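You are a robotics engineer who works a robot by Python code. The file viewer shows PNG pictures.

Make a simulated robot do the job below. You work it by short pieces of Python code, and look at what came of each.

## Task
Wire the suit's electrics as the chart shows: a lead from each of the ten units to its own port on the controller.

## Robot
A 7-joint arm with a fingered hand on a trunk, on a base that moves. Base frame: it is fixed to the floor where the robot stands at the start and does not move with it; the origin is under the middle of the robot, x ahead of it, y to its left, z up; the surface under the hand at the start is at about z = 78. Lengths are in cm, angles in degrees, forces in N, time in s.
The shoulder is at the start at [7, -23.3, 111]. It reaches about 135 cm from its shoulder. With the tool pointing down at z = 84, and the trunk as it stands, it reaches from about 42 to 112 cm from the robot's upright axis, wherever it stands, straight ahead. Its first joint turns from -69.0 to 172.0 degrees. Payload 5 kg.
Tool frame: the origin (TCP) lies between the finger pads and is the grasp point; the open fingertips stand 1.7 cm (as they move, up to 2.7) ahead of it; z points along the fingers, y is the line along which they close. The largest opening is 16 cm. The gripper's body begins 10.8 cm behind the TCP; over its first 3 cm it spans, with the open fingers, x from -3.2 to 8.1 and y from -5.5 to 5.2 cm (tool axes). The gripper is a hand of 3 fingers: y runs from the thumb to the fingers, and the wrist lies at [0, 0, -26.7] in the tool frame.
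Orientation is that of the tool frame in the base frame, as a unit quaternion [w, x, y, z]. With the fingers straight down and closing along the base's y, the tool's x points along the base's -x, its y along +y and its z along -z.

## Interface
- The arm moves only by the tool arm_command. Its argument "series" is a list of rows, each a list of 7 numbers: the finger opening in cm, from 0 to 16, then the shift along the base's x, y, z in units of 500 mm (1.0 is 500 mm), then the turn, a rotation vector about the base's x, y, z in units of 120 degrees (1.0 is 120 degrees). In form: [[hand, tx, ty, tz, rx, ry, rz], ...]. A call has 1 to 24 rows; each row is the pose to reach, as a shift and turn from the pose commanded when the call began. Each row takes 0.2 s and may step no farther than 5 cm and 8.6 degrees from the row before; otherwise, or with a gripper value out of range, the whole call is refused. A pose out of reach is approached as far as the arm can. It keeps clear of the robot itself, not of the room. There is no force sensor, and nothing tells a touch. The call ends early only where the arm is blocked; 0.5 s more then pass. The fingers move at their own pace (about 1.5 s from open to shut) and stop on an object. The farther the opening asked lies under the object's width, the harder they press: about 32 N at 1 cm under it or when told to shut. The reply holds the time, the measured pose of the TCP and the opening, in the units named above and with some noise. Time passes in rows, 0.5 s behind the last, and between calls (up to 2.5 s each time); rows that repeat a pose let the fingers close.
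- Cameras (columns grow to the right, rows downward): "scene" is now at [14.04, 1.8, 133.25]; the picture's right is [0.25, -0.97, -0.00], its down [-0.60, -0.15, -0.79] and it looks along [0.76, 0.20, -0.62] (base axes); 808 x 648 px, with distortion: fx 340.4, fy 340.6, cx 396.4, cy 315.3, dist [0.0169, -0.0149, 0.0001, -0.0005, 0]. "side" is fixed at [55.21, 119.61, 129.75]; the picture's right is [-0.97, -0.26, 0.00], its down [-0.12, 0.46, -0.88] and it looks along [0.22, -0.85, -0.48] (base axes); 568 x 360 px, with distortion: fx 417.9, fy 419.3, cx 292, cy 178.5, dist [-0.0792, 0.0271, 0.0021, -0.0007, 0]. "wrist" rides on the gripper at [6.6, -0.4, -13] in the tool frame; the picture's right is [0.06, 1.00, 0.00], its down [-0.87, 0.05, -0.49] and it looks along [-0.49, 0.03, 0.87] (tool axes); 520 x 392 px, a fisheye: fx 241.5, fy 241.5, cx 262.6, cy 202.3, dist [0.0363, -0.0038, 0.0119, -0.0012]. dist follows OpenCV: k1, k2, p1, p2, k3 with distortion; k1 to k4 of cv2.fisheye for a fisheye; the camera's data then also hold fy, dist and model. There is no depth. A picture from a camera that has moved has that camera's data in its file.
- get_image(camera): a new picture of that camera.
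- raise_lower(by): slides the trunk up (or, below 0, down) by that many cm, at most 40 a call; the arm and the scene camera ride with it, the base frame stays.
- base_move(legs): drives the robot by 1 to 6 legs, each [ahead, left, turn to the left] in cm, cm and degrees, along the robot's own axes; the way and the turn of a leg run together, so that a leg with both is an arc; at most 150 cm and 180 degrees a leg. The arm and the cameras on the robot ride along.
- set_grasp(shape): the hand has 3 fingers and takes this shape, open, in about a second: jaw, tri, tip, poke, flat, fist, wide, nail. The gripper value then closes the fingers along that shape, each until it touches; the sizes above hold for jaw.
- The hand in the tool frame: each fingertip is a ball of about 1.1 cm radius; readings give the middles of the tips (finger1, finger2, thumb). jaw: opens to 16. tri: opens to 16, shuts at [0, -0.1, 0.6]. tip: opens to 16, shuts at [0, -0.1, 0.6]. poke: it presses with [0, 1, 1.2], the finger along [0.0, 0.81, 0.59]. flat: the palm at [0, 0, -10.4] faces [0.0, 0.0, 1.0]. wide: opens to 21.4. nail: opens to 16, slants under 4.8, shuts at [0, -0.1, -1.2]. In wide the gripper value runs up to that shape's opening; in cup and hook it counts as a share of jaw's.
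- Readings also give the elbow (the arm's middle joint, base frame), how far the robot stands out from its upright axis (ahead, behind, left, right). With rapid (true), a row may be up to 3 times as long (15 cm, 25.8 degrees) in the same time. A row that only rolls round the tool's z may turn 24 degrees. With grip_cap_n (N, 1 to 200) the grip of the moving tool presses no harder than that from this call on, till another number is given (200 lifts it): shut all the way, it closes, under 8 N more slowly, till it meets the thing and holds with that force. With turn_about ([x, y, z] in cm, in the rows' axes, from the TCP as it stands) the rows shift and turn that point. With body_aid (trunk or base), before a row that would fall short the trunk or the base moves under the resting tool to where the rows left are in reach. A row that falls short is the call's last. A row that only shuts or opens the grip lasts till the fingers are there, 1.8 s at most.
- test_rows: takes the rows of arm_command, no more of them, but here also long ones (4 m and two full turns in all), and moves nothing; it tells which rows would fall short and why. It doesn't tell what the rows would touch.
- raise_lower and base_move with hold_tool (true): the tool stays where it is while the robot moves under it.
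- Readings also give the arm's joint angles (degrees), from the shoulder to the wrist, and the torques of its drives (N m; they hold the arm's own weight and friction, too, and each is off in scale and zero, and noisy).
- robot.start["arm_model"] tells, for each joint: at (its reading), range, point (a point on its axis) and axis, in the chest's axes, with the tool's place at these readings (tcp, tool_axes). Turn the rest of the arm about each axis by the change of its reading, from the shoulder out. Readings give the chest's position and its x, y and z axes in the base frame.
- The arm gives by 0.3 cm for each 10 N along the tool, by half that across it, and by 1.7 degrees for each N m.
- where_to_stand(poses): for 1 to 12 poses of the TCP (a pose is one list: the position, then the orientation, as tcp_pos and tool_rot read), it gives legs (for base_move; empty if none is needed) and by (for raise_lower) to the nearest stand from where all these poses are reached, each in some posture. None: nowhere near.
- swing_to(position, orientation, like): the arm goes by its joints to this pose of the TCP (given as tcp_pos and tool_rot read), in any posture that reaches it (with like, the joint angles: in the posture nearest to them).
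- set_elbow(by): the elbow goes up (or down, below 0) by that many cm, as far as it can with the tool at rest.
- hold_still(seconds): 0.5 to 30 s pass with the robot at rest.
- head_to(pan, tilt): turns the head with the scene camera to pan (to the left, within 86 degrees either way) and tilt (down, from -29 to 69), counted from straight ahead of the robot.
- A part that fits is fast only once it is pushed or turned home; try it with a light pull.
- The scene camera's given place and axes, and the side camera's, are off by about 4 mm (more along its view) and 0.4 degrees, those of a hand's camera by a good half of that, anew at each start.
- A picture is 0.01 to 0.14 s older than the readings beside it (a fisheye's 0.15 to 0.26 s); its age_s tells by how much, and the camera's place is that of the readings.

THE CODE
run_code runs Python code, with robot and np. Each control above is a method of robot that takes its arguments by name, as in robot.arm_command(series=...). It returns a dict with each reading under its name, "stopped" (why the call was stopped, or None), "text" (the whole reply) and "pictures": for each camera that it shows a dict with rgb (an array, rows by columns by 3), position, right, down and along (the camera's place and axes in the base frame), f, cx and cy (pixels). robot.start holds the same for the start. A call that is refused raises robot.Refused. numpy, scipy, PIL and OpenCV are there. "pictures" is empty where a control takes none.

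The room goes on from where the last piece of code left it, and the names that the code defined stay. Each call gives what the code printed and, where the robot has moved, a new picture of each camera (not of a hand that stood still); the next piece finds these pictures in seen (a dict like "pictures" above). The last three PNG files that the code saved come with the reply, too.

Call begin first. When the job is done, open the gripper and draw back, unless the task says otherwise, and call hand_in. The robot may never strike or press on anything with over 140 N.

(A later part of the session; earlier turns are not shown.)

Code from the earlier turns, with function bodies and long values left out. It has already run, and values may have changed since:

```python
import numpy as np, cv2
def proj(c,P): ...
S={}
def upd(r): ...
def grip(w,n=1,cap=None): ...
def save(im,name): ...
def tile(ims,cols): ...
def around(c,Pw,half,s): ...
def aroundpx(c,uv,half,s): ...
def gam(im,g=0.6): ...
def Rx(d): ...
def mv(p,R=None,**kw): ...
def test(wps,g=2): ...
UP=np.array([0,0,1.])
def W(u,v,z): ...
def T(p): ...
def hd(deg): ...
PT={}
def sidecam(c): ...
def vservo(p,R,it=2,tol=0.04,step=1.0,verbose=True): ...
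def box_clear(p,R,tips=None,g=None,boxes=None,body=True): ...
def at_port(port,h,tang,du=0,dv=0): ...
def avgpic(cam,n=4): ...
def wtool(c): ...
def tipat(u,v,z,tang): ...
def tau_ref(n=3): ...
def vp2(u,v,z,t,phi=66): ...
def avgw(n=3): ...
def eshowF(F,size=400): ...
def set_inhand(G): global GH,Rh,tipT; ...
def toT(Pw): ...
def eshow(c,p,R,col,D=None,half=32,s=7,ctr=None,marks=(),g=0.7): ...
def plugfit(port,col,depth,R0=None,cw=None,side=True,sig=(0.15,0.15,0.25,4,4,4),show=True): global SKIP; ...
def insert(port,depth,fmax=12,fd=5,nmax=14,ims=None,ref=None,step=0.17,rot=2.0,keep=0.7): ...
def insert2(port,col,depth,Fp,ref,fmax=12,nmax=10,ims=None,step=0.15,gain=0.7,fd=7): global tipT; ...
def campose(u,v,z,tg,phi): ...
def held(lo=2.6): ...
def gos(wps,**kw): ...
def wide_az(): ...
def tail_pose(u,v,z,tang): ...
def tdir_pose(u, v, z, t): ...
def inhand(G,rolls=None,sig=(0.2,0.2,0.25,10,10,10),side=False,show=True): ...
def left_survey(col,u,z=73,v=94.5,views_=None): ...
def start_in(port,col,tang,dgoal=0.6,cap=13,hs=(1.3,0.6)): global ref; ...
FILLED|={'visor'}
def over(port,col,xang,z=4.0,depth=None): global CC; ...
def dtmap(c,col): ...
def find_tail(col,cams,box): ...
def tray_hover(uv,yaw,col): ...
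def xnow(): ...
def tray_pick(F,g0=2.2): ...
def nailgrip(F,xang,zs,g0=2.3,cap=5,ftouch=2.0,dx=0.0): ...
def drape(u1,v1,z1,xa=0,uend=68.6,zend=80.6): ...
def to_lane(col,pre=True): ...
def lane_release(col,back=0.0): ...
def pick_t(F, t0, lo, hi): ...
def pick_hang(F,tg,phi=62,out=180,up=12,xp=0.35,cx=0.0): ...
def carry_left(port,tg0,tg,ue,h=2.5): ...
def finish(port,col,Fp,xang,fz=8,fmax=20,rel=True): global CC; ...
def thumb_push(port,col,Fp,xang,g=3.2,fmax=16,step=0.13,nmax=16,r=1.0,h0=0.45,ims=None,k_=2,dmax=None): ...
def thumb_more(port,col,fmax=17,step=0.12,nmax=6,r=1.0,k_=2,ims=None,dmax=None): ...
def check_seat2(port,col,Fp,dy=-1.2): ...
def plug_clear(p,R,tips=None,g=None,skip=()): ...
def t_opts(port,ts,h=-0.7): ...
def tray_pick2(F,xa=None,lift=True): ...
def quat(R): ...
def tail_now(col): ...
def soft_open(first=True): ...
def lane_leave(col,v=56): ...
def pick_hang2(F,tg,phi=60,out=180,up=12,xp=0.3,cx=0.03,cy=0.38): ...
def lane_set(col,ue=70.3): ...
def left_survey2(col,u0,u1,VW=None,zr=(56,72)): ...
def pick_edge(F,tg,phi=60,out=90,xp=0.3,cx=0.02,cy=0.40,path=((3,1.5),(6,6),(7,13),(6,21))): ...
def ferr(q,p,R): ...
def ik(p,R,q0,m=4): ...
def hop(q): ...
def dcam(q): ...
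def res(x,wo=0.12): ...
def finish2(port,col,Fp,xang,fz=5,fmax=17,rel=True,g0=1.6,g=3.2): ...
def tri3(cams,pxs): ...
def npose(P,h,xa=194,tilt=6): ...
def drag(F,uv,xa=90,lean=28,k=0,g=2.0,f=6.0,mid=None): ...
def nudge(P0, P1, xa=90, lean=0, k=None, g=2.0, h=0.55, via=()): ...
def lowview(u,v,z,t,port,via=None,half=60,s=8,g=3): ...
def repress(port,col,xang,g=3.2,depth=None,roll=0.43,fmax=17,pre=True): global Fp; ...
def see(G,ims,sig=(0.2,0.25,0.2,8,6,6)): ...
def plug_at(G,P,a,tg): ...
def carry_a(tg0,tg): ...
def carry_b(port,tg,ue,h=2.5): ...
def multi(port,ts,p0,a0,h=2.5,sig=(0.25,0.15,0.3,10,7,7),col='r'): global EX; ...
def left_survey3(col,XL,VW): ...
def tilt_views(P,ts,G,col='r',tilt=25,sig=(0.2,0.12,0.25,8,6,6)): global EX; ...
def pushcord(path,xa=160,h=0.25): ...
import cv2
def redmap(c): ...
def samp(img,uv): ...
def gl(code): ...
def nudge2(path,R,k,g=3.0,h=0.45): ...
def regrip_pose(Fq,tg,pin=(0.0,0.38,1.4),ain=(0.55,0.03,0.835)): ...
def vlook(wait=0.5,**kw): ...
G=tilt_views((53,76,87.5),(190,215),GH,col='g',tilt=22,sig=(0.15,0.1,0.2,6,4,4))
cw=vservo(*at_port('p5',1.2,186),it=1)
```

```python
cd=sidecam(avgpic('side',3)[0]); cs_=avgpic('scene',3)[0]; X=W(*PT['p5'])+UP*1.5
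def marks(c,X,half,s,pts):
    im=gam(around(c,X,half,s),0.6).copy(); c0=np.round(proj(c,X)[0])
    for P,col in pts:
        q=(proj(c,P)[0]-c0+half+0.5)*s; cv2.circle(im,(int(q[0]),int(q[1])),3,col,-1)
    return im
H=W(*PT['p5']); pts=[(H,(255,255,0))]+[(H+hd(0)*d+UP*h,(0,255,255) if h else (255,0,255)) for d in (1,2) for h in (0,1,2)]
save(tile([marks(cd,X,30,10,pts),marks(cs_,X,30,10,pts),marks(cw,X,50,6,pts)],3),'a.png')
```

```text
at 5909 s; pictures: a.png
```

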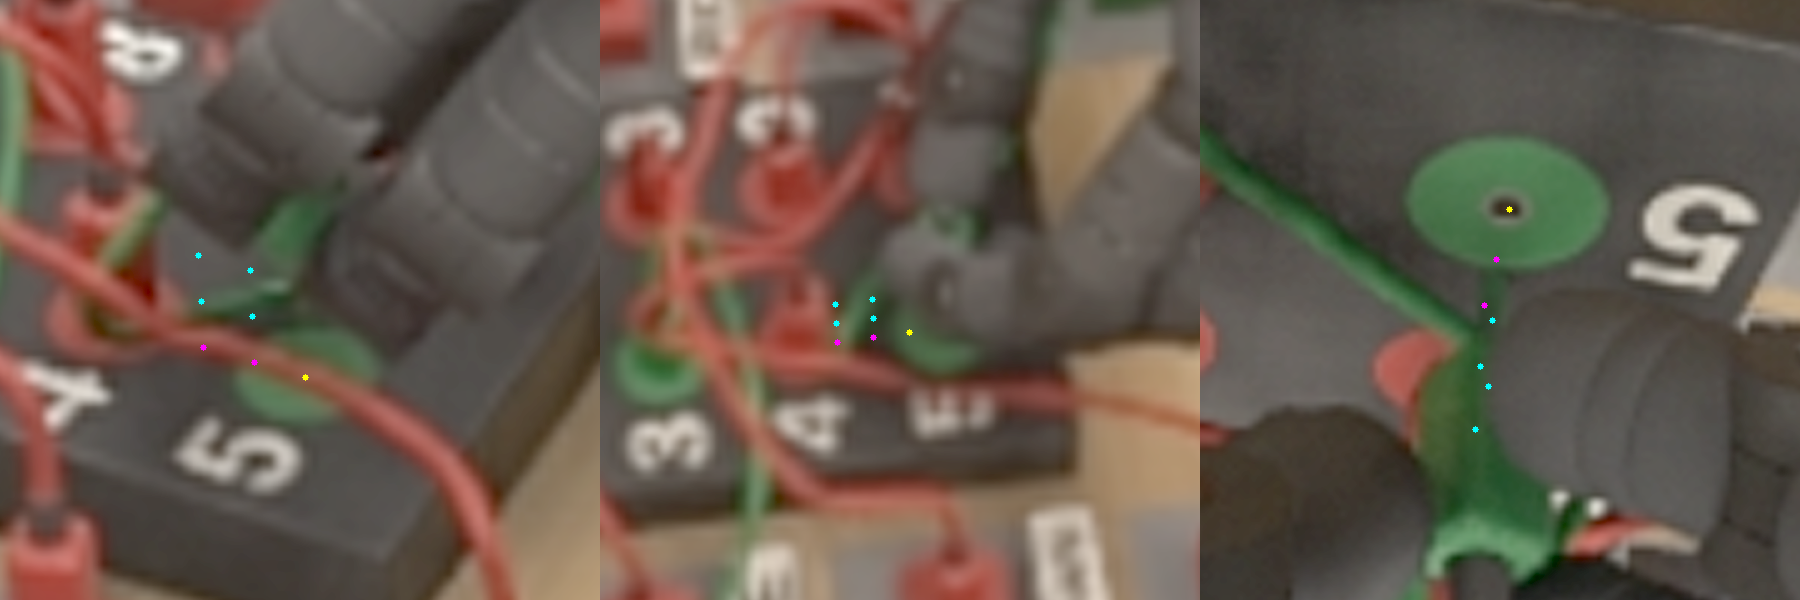

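```python
cw=vservo(*at_port('p5',0.15,186),it=2); ims=[eshow(wtool(cw),GH['p'],GH['R'],'g',half=32,s=4.5,ctr=(271,178),marks=[toT(W(*PT['p5']))])]
log=insert('p5',0.5,fmax=6.5,fd=3.5,nmax=6,ims=ims,step=0.15,rot=0); ref=S['ref']
Fp=plugfit('p5','g',max(log[-1][0],0),R0=S['vR']@GH['R'],cw=S['cw']); ims+=eshowF(Fp,288)
save(tile(ims,5),'a.png')
```

```text
vservo [-0.02 -0.07 -0.02] [-0.04  0.14 -0.1 ] 24
  vservo [0.08 0.04 0.01] [-0.07  0.12 -0.1 ] 23
  vservo [-0.08 -0.03 -0.05] [-0.08  0.11 -0.11] 25
  d -0.10 F 1.2 [0.1  0.03] [ 1.21  1.38 -1.42]
  d -0.01 F 4.2 [ 0.02 -0.  ] [ 1.21  1.4  -1.42]
  d 0.24 F 1.6 [-0.07  0.  ] [ 1.21  1.43 -1.37]
  d 0.31 F 3.3 [ 0.01 -0.01] [ 1.21  1.43 -1.37]
  d 0.41 F 4.1 [ 0.02 -0.02] [ 1.21  1.43 -1.37]
  d 0.66 F 1.3 [0.07 0.02] [ 1.19  1.43 -1.37]
  depth 0.65 axis [-0.02  0.01 -1.  ] n [ 0.51  0.86 -0.  ] [104, 7] sdz 0.04
at 5925 s; pictures: scene, wrist, side, a.png
```

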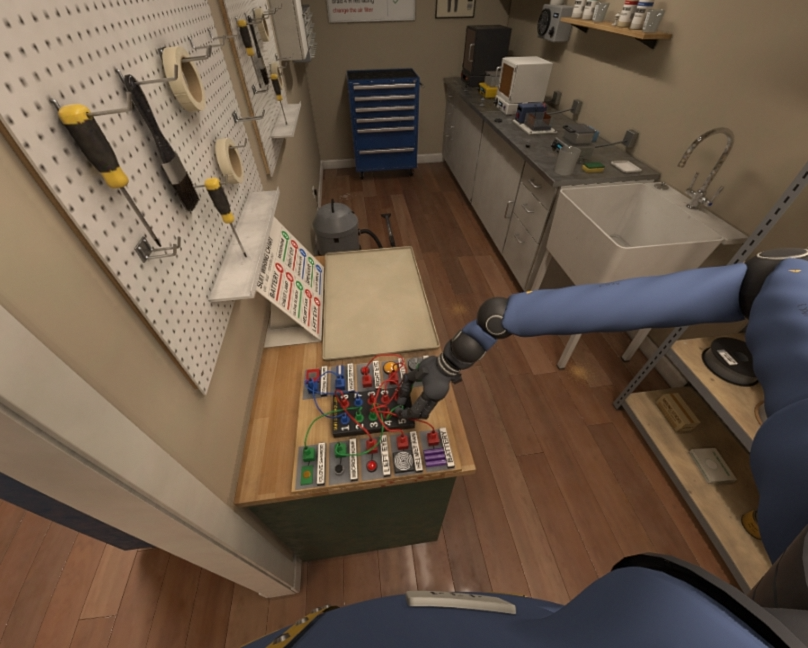

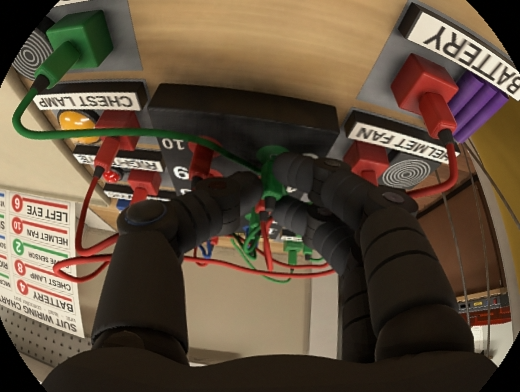

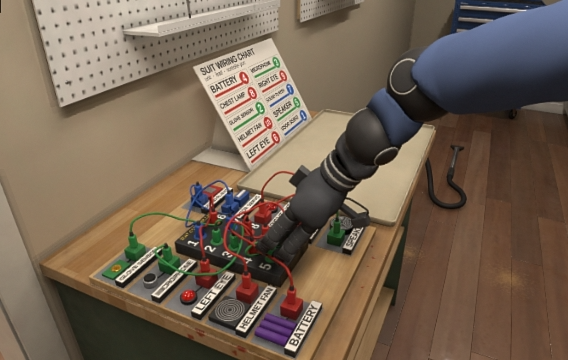

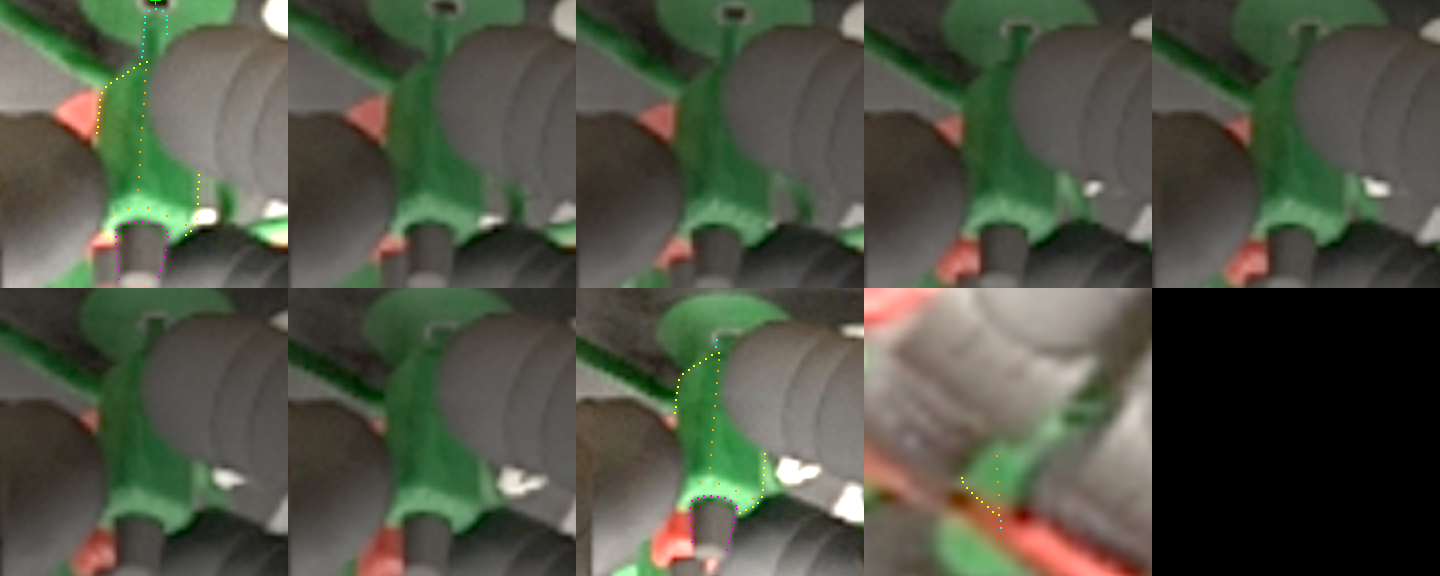

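```python
ims=[]; grip(0,2,cap=8)
Fp,log=insert2('p5','g',1.36,Fp,ref,fmax=11,nmax=7,ims=ims,step=0.16,fd=7); save(tile(ims,4),'a.png'); print(toT(Fp['p']),S['vR'].T@Fp['R'][:,0])
```

```text
depth 0.66 axis [ 0.02 -0.   -1.  ] n [0.46 0.89 0.01] [92, 5] sdz 0.04
     F 4.5 tool z 3.14 [ 1.06  1.33 -1.29]
  depth 0.73 axis [ 0.01 -0.01 -1.  ] n [ 0.4   0.91 -0.  ] [86, 7] sdz 0.04
     F 5.0 tool z 3.03 [ 1.08  1.33 -1.29]
  depth 0.79 axis [ 0.01  0.01 -1.  ] n [0.35 0.94 0.01] [90, 6] sdz 0.04
     F 5.8 tool z 2.93 [ 1.08  1.33 -1.29]
  depth 0.82 axis [-0.    0.02 -1.  ] n [0.34 0.94 0.02] [82, 7] sdz 0.04
     F 6.5 tool z 2.89 [ 0.94  1.33 -1.29]
  depth 0.86 axis [-0.01  0.01 -1.  ] n [0.39 0.92 0.01] [85, 0] sdz 0.04
     F 4.4 tool z 2.52 [ 1.    1.37 -1.29]
  depth 0.83 axis [ 0.01  0.01 -1.  ] n [0.38 0.93 0.01] [88, 1] sdz 0.04
     F 5.2 tool z 2.50 [ 1.04  1.37 -1.29]
  depth 0.85 axis [-0.01  0.   -1.  ] n [0.39 0.92 0.  ] [95, 0] sdz 0.04
     F 8.1 tool z 2.47 [ 1.04  1.37 -1.29]
[-0.19  0.22  0.88] [0.55 0.08 0.83]
at 5933 s; pictures: scene, wrist, side, a.png
```

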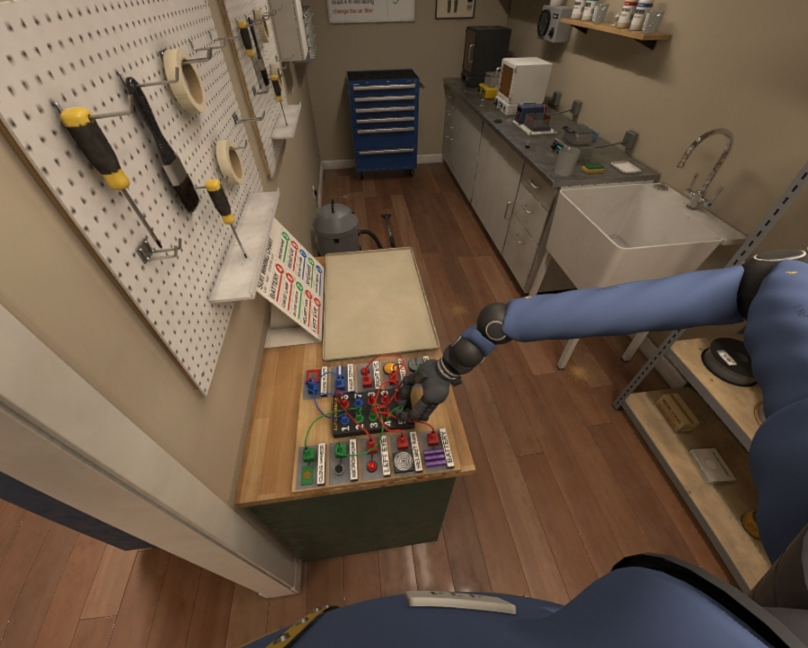

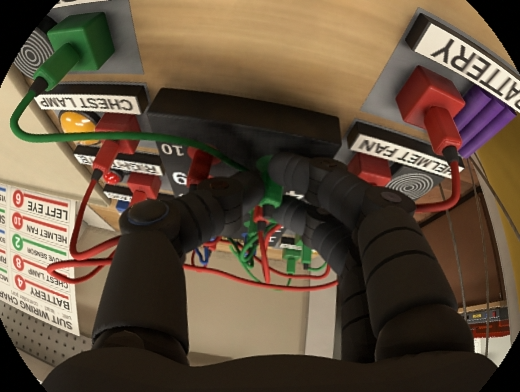

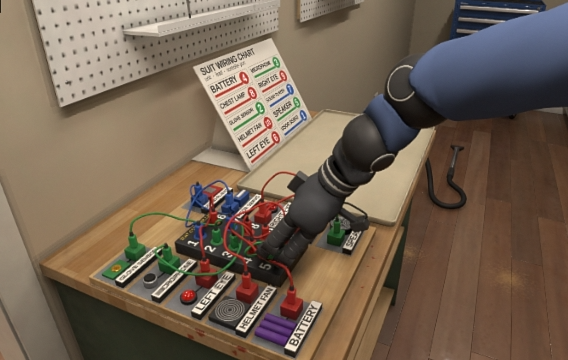

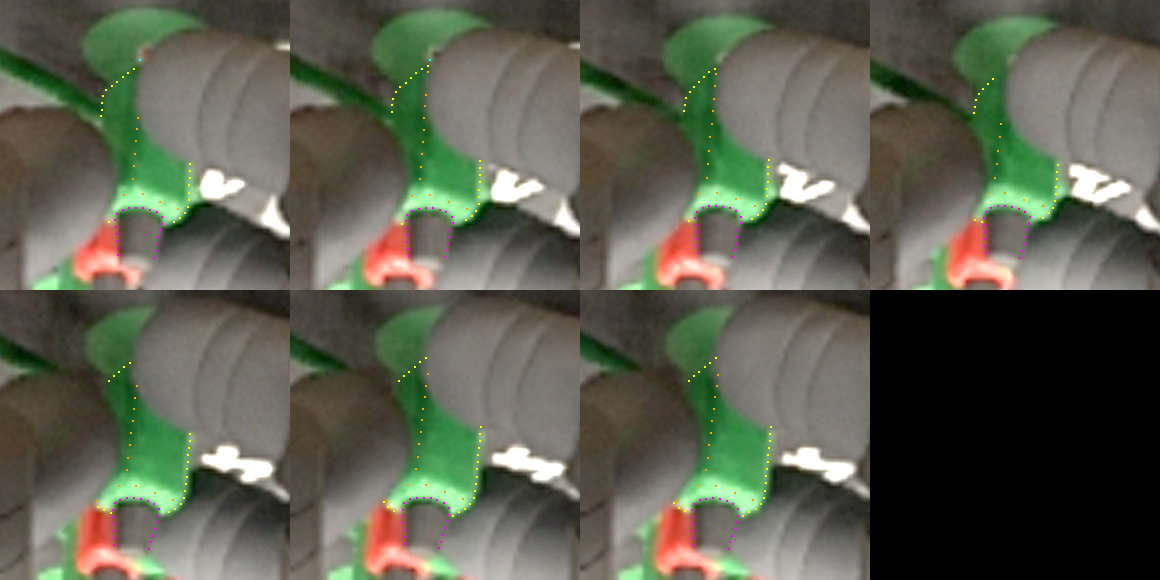

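```python
ims=[]; mv(S['cp']+UP*0.25)
for g in (0.9,1.4,1.9):
    grip(g,1,cap=5); cw=vlook(); print(S['tips'][:,1])
ims.append(gam(aroundpx(cw,(271,182),45,4.5),0.6))
mv(S['cp']-S['cR'][:,2]*1.8+UP*0.3,step=0.6); cw=vlook()
out=[plugfit('p5','g',0.85,R0=Fp['R']@Rx(ro),cw=cw,sig=(0.1,0.1,0.2,8,5,5)) for ro in (0,20,-20)]; Fq=max(out,key=lambda F:F['score']); ims+=eshowF(Fq,405)
cd=sidecam(avgpic('side',3)[0]); cs_=avgpic('scene',3)[0]
save(tile(ims+[marks(cw,X,40,5,pts),marks(cd,X,20,10,pts),marks(cs_,X,20,10,pts)],3),'a.png')
```

```text
[ 1.03  1.68 -1.71]
[ 1.62  1.87 -1.88]
[ 2.28  2.05 -2.1 ]
  depth 0.91 axis [-0.01 -0.   -1.  ] n [ 0.31  0.95 -0.01] [158, 8] sdz 0.04
  depth 0.92 axis [-0.01  0.   -1.  ] n [ 0.38  0.93 -0.  ] [159, 9] sdz 0.04
  depth 0.92 axis [-0.01 -0.01 -1.  ] n [ 0.23  0.97 -0.01] [145, 7] sdz 0.04
at 5939 s; pictures: scene, wrist, side, a.png
```

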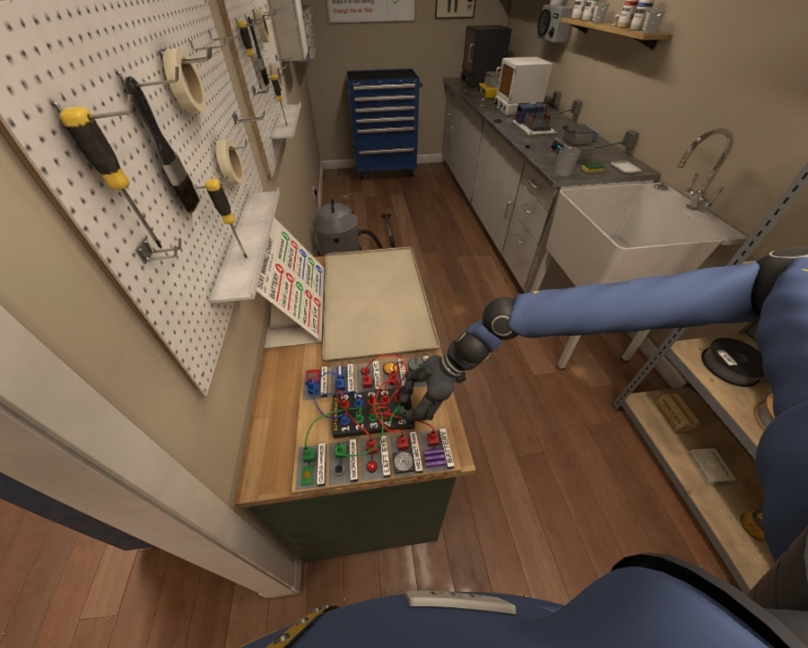

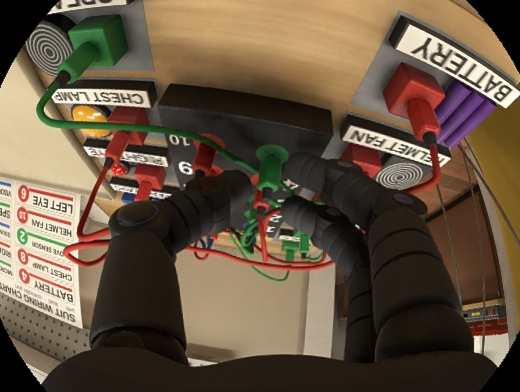

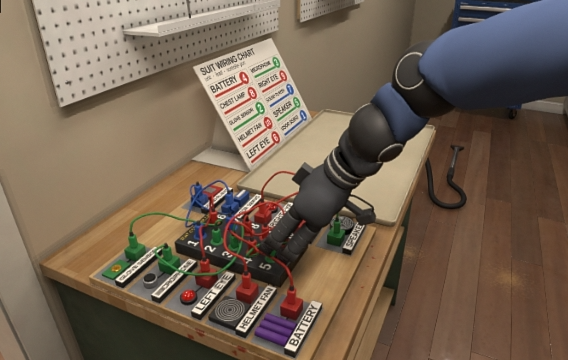

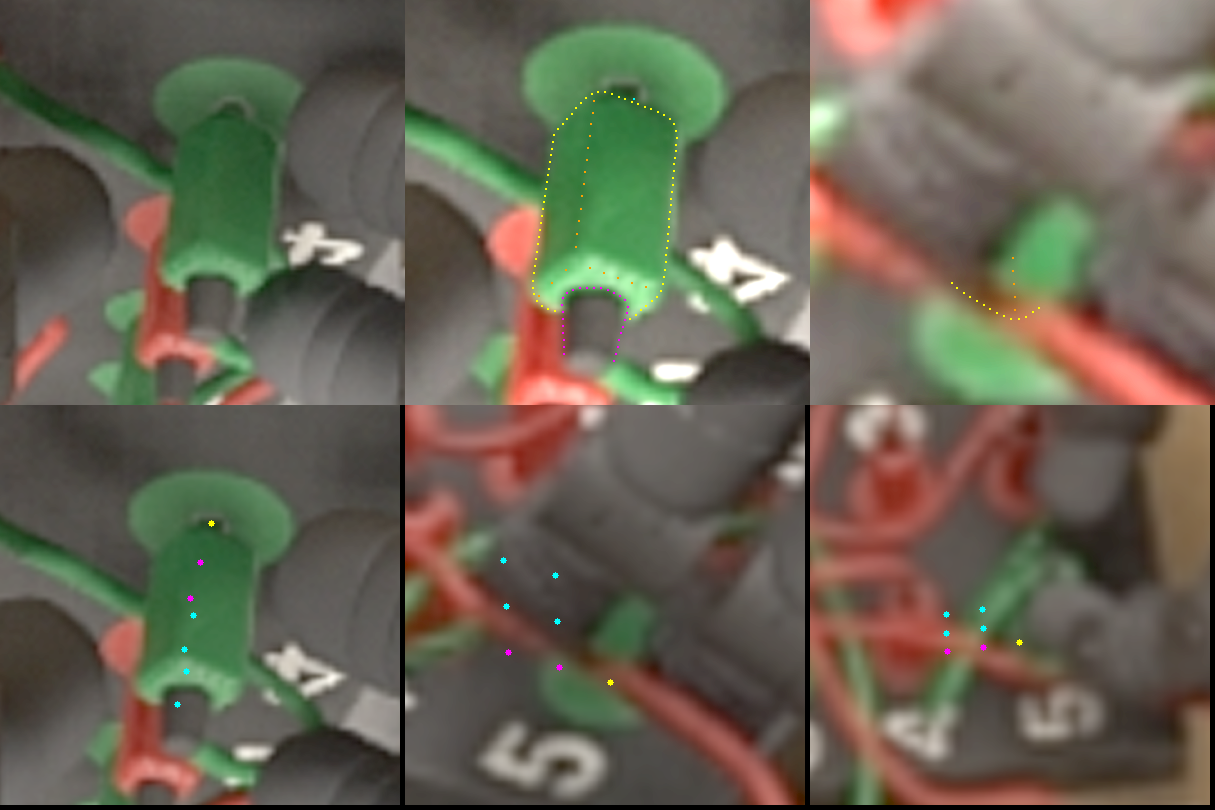

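```python
Fq=out[0]; S['off']=S['cp']-S['vp']
pG,RG=regrip_pose(Fq,174,pin=(0.38,0.16,1.35),ain=(0.56,0.0,0.83))
mv(pG-RG[:,2]*0.8+S['off'],RG,step=0.4,astep=2,g=2.0); cw=vservo(pG,RG,it=2); ims=[gam(aroundpx(cw,(271,182),36,4),0.6)]
grip(1.0,1,cap=5); grip(0,3,cap=10); cw=vlook(); print(S['tips'][:,1]); ref=tau_ref(2)
out=[plugfit('p5','g',0.9,R0=Fq['R']@Rx(ro),cw=cw,sig=(0.1,0.1,0.15,8,3,3)) for ro in (0,20)]; Fp=max(out,key=lambda F:F['score']); ims.append(eshowF(Fp,290)[0]); print(toT(Fp['p']))
Fp,log=insert2('p5','g',1.33,Fp,ref,fmax=12,nmax=6,ims=ims,step=0.15,fd=8); save(tile(ims,4),'a.png'); print(toT(Fp['p']),S['vR'].T@Fp['R'][:,0])
```

```text
vservo [-0.01  0.01 -0.01] [ 0.25 -0.06 -0.49] 18
[ 1.13  1.21 -1.53]
  depth 0.90 axis [-0.02 -0.01 -1.  ] n [ 0.32  0.95 -0.02] [96, 4] sdz 0.04
  depth 0.90 axis [-0.02 -0.01 -1.  ] n [ 0.37  0.93 -0.02] [94, 5] sdz 0.04
[0.39 0.16 1.33]
  depth 0.92 axis [-0.01 -0.01 -1.  ] n [ 0.33  0.94 -0.02] [93, 4] sdz 0.04
     F 4.0 tool z 3.07 [ 1.23  1.21 -1.35]
  depth 0.87 axis [ 0.   -0.01 -1.  ] n [ 0.34  0.94 -0.  ] [92, 6] sdz 0.04
     F 6.3 tool z 3.02 [ 1.3   1.29 -1.35]
  depth 0.91 axis [ 0.01  0.01 -1.  ] n [0.33 0.94 0.01] [86, 5] sdz 0.04
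     F 9.4 tool z 2.97 [ 1.3   1.29 -1.35]
  depth 1.24 axis [-0.03 -0.01 -1.  ] n [ 0.35  0.94 -0.02] [96, 3] sdz 0.04
     F 5.0 tool z 2.72 [ 1.3   1.29 -1.35]
  depth 1.24 axis [-0.01  0.01 -1.  ] n [ 0.39  0.92 -0.  ] [98, 3] sdz 0.04
     F 8.5 tool z 2.69 [ 1.3   1.29 -1.35]
  depth 1.23 axis [-0.01  0.   -1.  ] n [ 0.44  0.9  -0.  ] [113, 4] sdz 0.03
     F 11.2 tool z 2.68 [ 1.3   1.29 -1.35]
[0.34 0.21 1.3 ] [ 0.6  -0.02  0.8 ]
at 5956 s; pictures: scene, wrist, side, a.png
```

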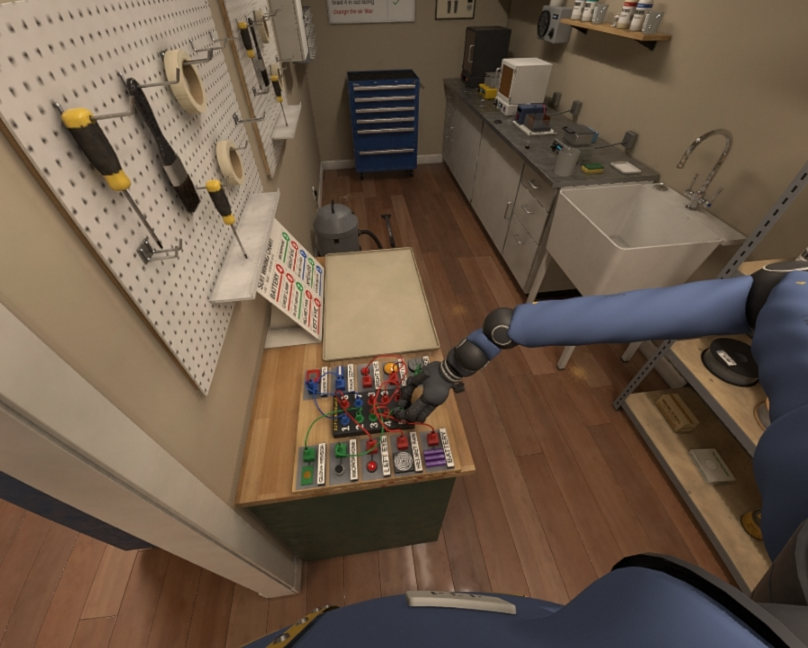

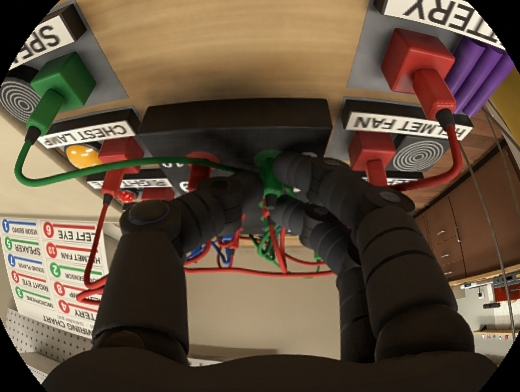

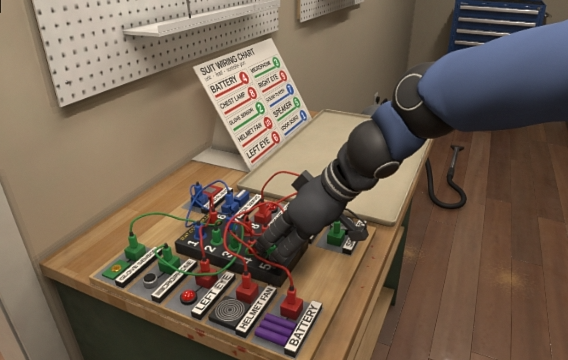

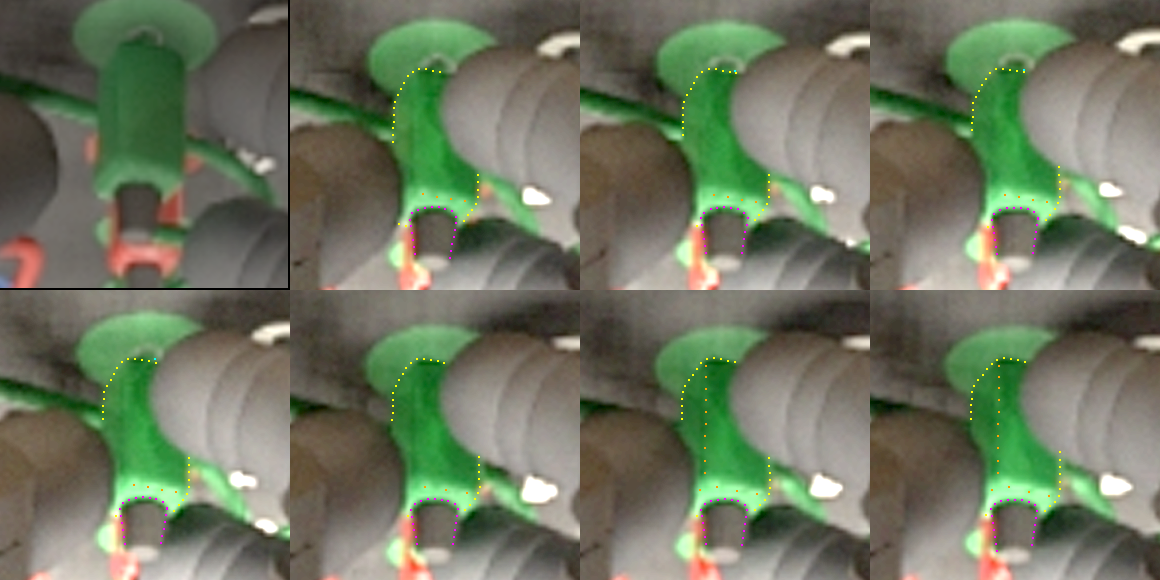

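```python
ims=[]
Fp,log=insert2('p5','g',1.33,Fp,ref,fmax=14,nmax=2,ims=ims,step=0.13,fd=8)
mv(S['cp']+UP*0.04*log[-1][1])
for g in (0.9,1.4,1.9):
    grip(g,1,cap=5); cw=vlook(); print(S['tips'][:,1])
mv(S['cp']-S['cR'][:,2]*1.8+UP*0.3,step=0.6); cw=vlook()
out=[plugfit('p5','g',1.3,R0=Fp['R']@Rx(ro),cw=cw,sig=(0.1,0.1,0.2,8,5,5)) for ro in (0,20,-20)]; Fq=max(out,key=lambda F:F['score']); ims+=eshowF(Fq,290)
save(tile(ims+[gam(aroundpx(cw,(271,175),36,4),0.6)],5),'a.png')
```

```text
depth 1.24 axis [-0.  0. -1.] n [0.45 0.89 0.  ] [109, 5] sdz 0.03
     F 15.5 tool z 2.67 [ 1.3   1.29 -1.35]
  depth 1.23 axis [ 0.  0. -1.] n [0.46 0.89 0.  ] [105, 5] sdz 0.03
     F 16.5 tool z 2.66 [ 1.3   1.29 -1.35]
[ 1.51  1.54 -1.67]
[ 1.73  1.81 -1.9 ]
[ 1.99  1.94 -2.21]
  depth 1.28 axis [-0.02 -0.   -1.  ] n [ 0.29  0.96 -0.01] [148, 21] sdz 0.03
  depth 1.28 axis [-0.02 -0.   -1.  ] n [ 0.31  0.95 -0.01] [148, 21] sdz 0.03
  depth 1.27 axis [-0.01 -0.   -1.  ] n [ 0.27  0.96 -0.01] [147, 22] sdz 0.03
at 5966 s; pictures: scene, wrist, side, a.png
```

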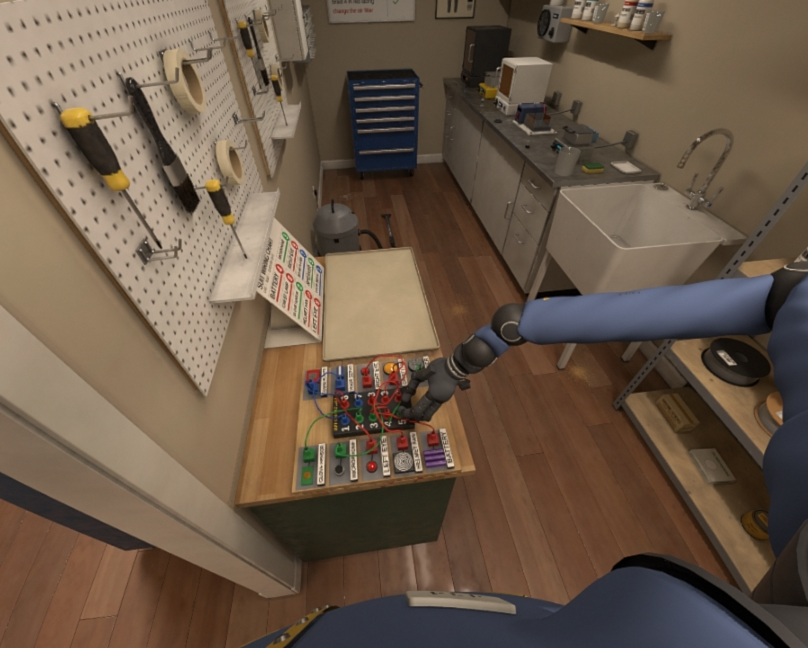

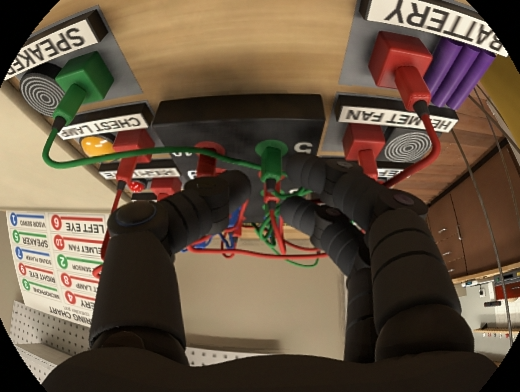

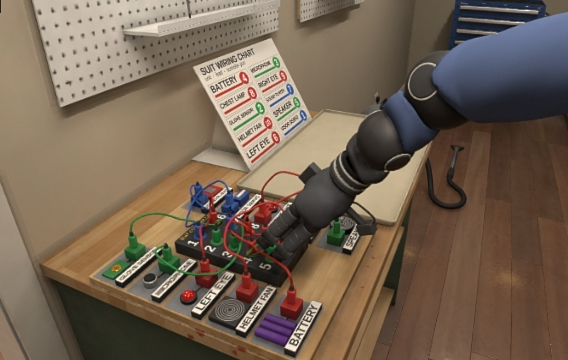

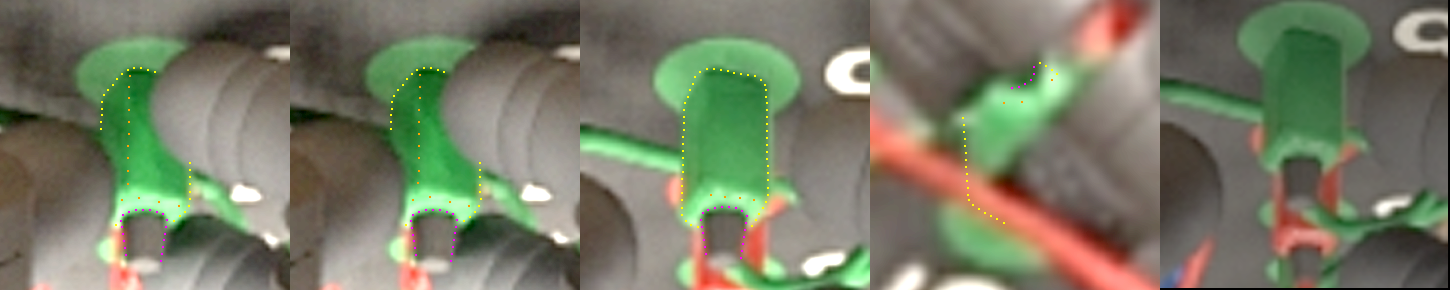

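```python
FILLED.add('p5'); print(len(FILLED))
mv(S['cp']-S['cR'][:,2]*3+hd(200)*2,step=0.8); mv(S['cp']-S['cR'][:,2]*5+hd(190)*4,step=1.2)
pc,Rc=campose(46,74.2,83.6,180,0); print(T(pc),box_clear(pc,Rc,g=3))
wps=[vp2(48,74,99,180,35),campose(38,74.2,90,180,8),campose(41,74.2,83.8,180,0),(pc,Rc)]
print(test(wps,g=3)[:300])
```

```text
20
[58.97 74.88 90.26] {'table': 3.12, 'tray': 17.63, 'board': 2.98, 'ctl': 5.13, 'left': 6.2, 'right': 6.76, 'wall': 42.38, 'shelf': 36.9, 'panel': 12.55, 'chart': 36.37, 'shelves': 21.85, 'jamb': 43.71}
every row is in reach
fingertips at the last pose, as now bent (base frame): [[71.3, 65.9, 88.7], [71.3, 65.9, 91.7], [70.5, 61.7, 90.2]]
at 5970 s; pictures: scene, wrist, side
```

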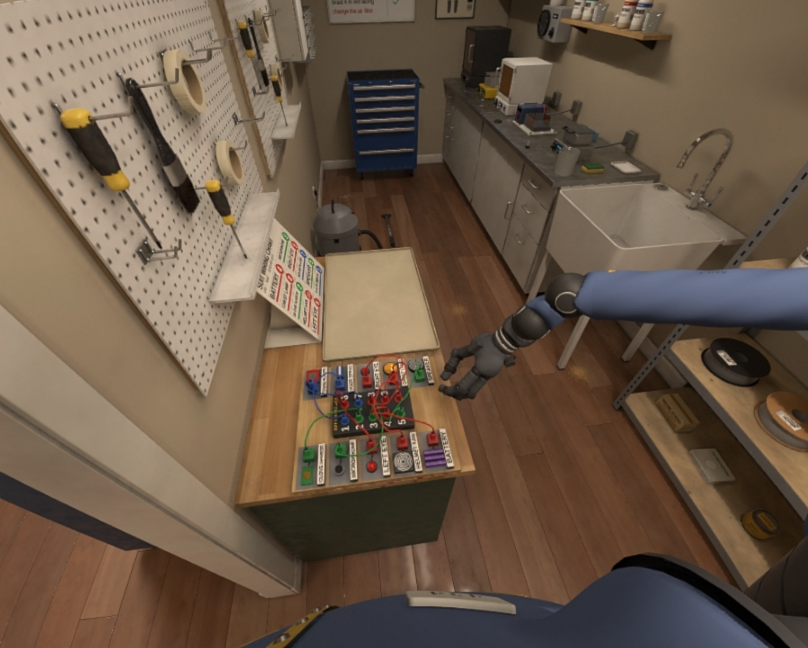

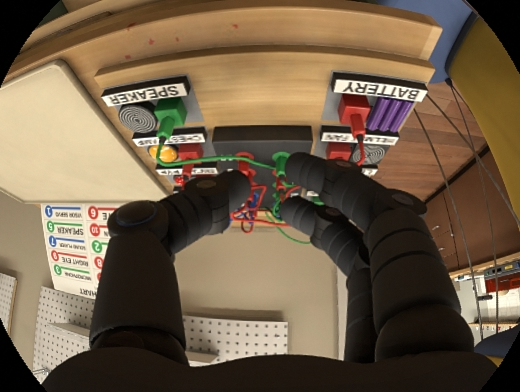

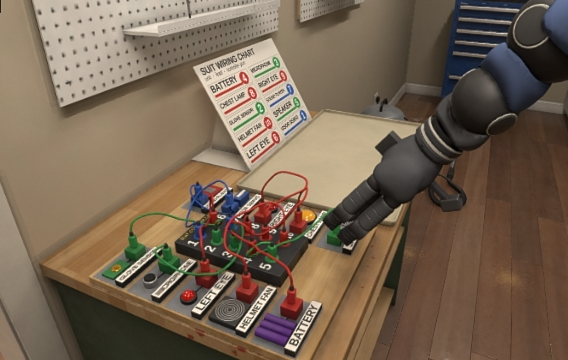

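```python
gos(wps,g=3,step=1.6,astep=4); upd(robot.hold_still(seconds=0.8)); cwA=avgw(5)
def crop(cw,n,half=26,s=6):
    im=gam(around(cw,W(*PT[n])+UP*1.3,half,s),0.6)[::-1,::-1].copy(); cv2.putText(im,n,(4,18),0,0.6,(255,255,0),2); return im
save(gam(around(cwA,W(66,74.2,84),130,6),0.6)[::-1,::-1][350:1150],'a.png')
save(tile([crop(cwA,n,30,6) for n in ('batt','fan','p5','p10','chest','speaker')],3),'b.png')
```

```text
at 5979 s; pictures: scene, wrist, side, a.png, b.png
```

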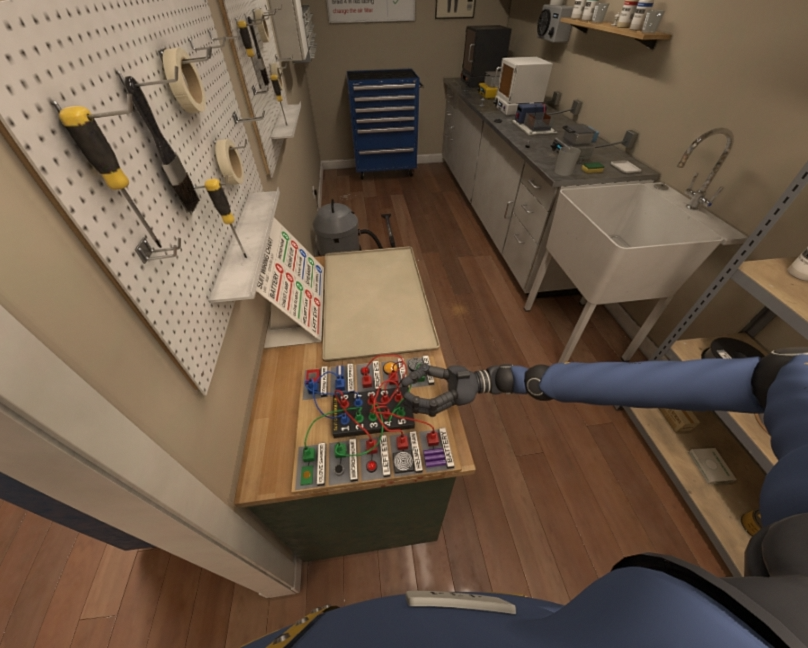

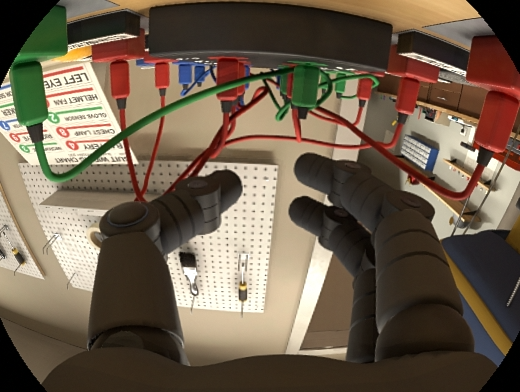

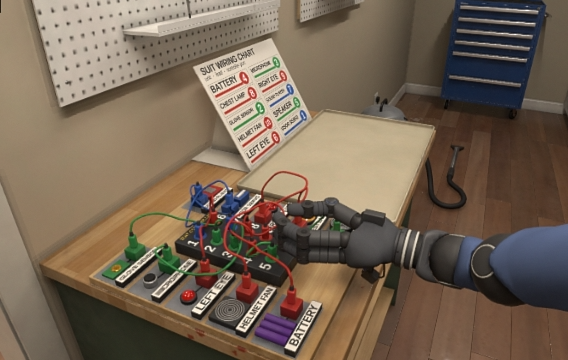

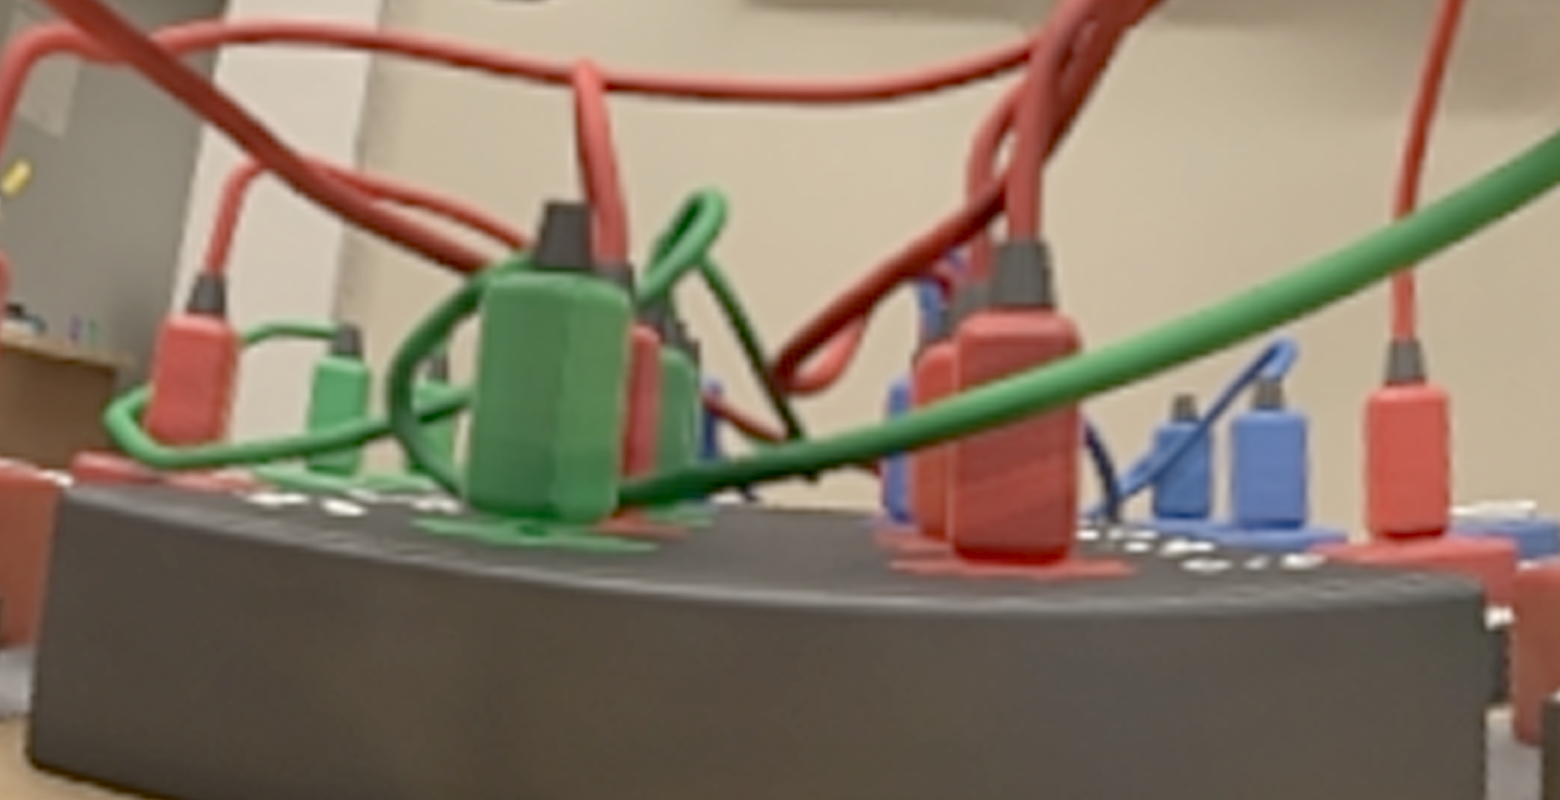

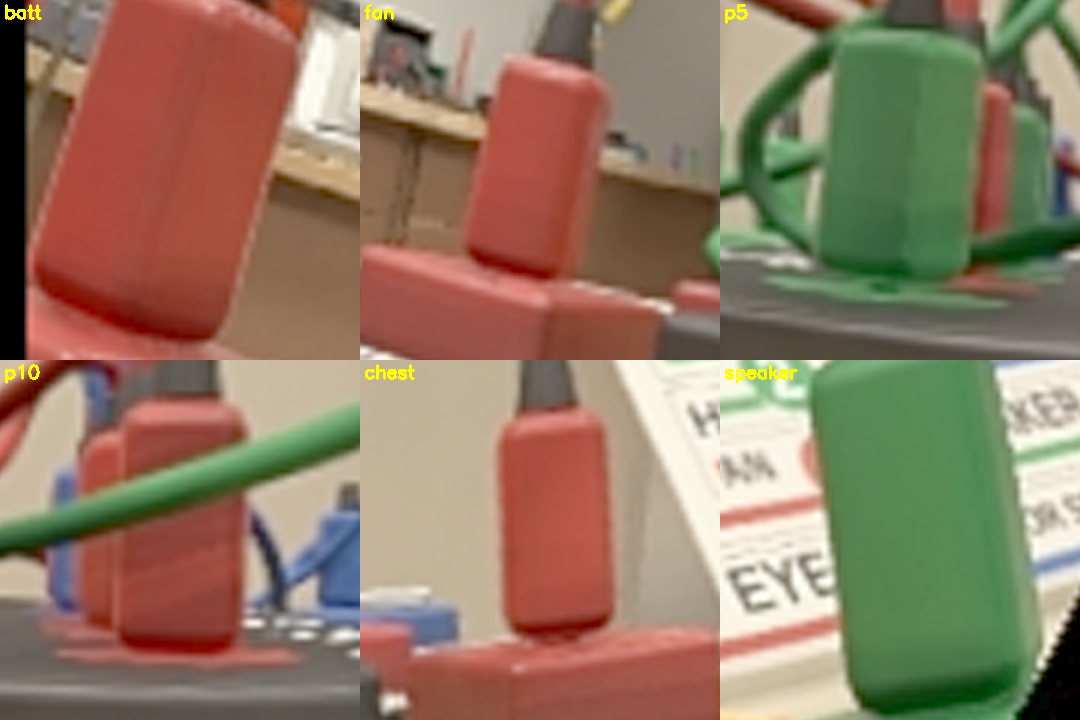

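```python
pc,Rc=campose(49.5,75.3,83.0,180,-5); print(T(pc),box_clear(pc,Rc,g=3),plug_clear(pc,Rc,g=3))
assert min(box_clear(pc,Rc,g=3).values())>0.8
gos([campose(46,75.3,83.3,180,-5),(pc,Rc)],g=3,step=1.0,astep=3); upd(robot.hold_still(seconds=0.8)); cwB=avgw(6)
save(tile([gam(around(cwB,W(*PT[n])+UP*1.2,45,8),0.6)[::-1,::-1] for n in ('p5','p10')],2),'a.png')
```

```text
[61.84 75.98 90.77] {'table': 2.25, 'tray': 18.58, 'board': 0.96, 'ctl': 5.36, 'left': 4.28, 'right': 6.81, 'wall': 39.43, 'shelf': 34.41, 'panel': 10.54, 'chart': 35.55, 'shelves': 20.38, 'jamb': 40.54} {'p5': 3.01, 'batt': 3.12, 'p4': 3.67}
at 5985 s; pictures: scene, wrist, side, a.png
```

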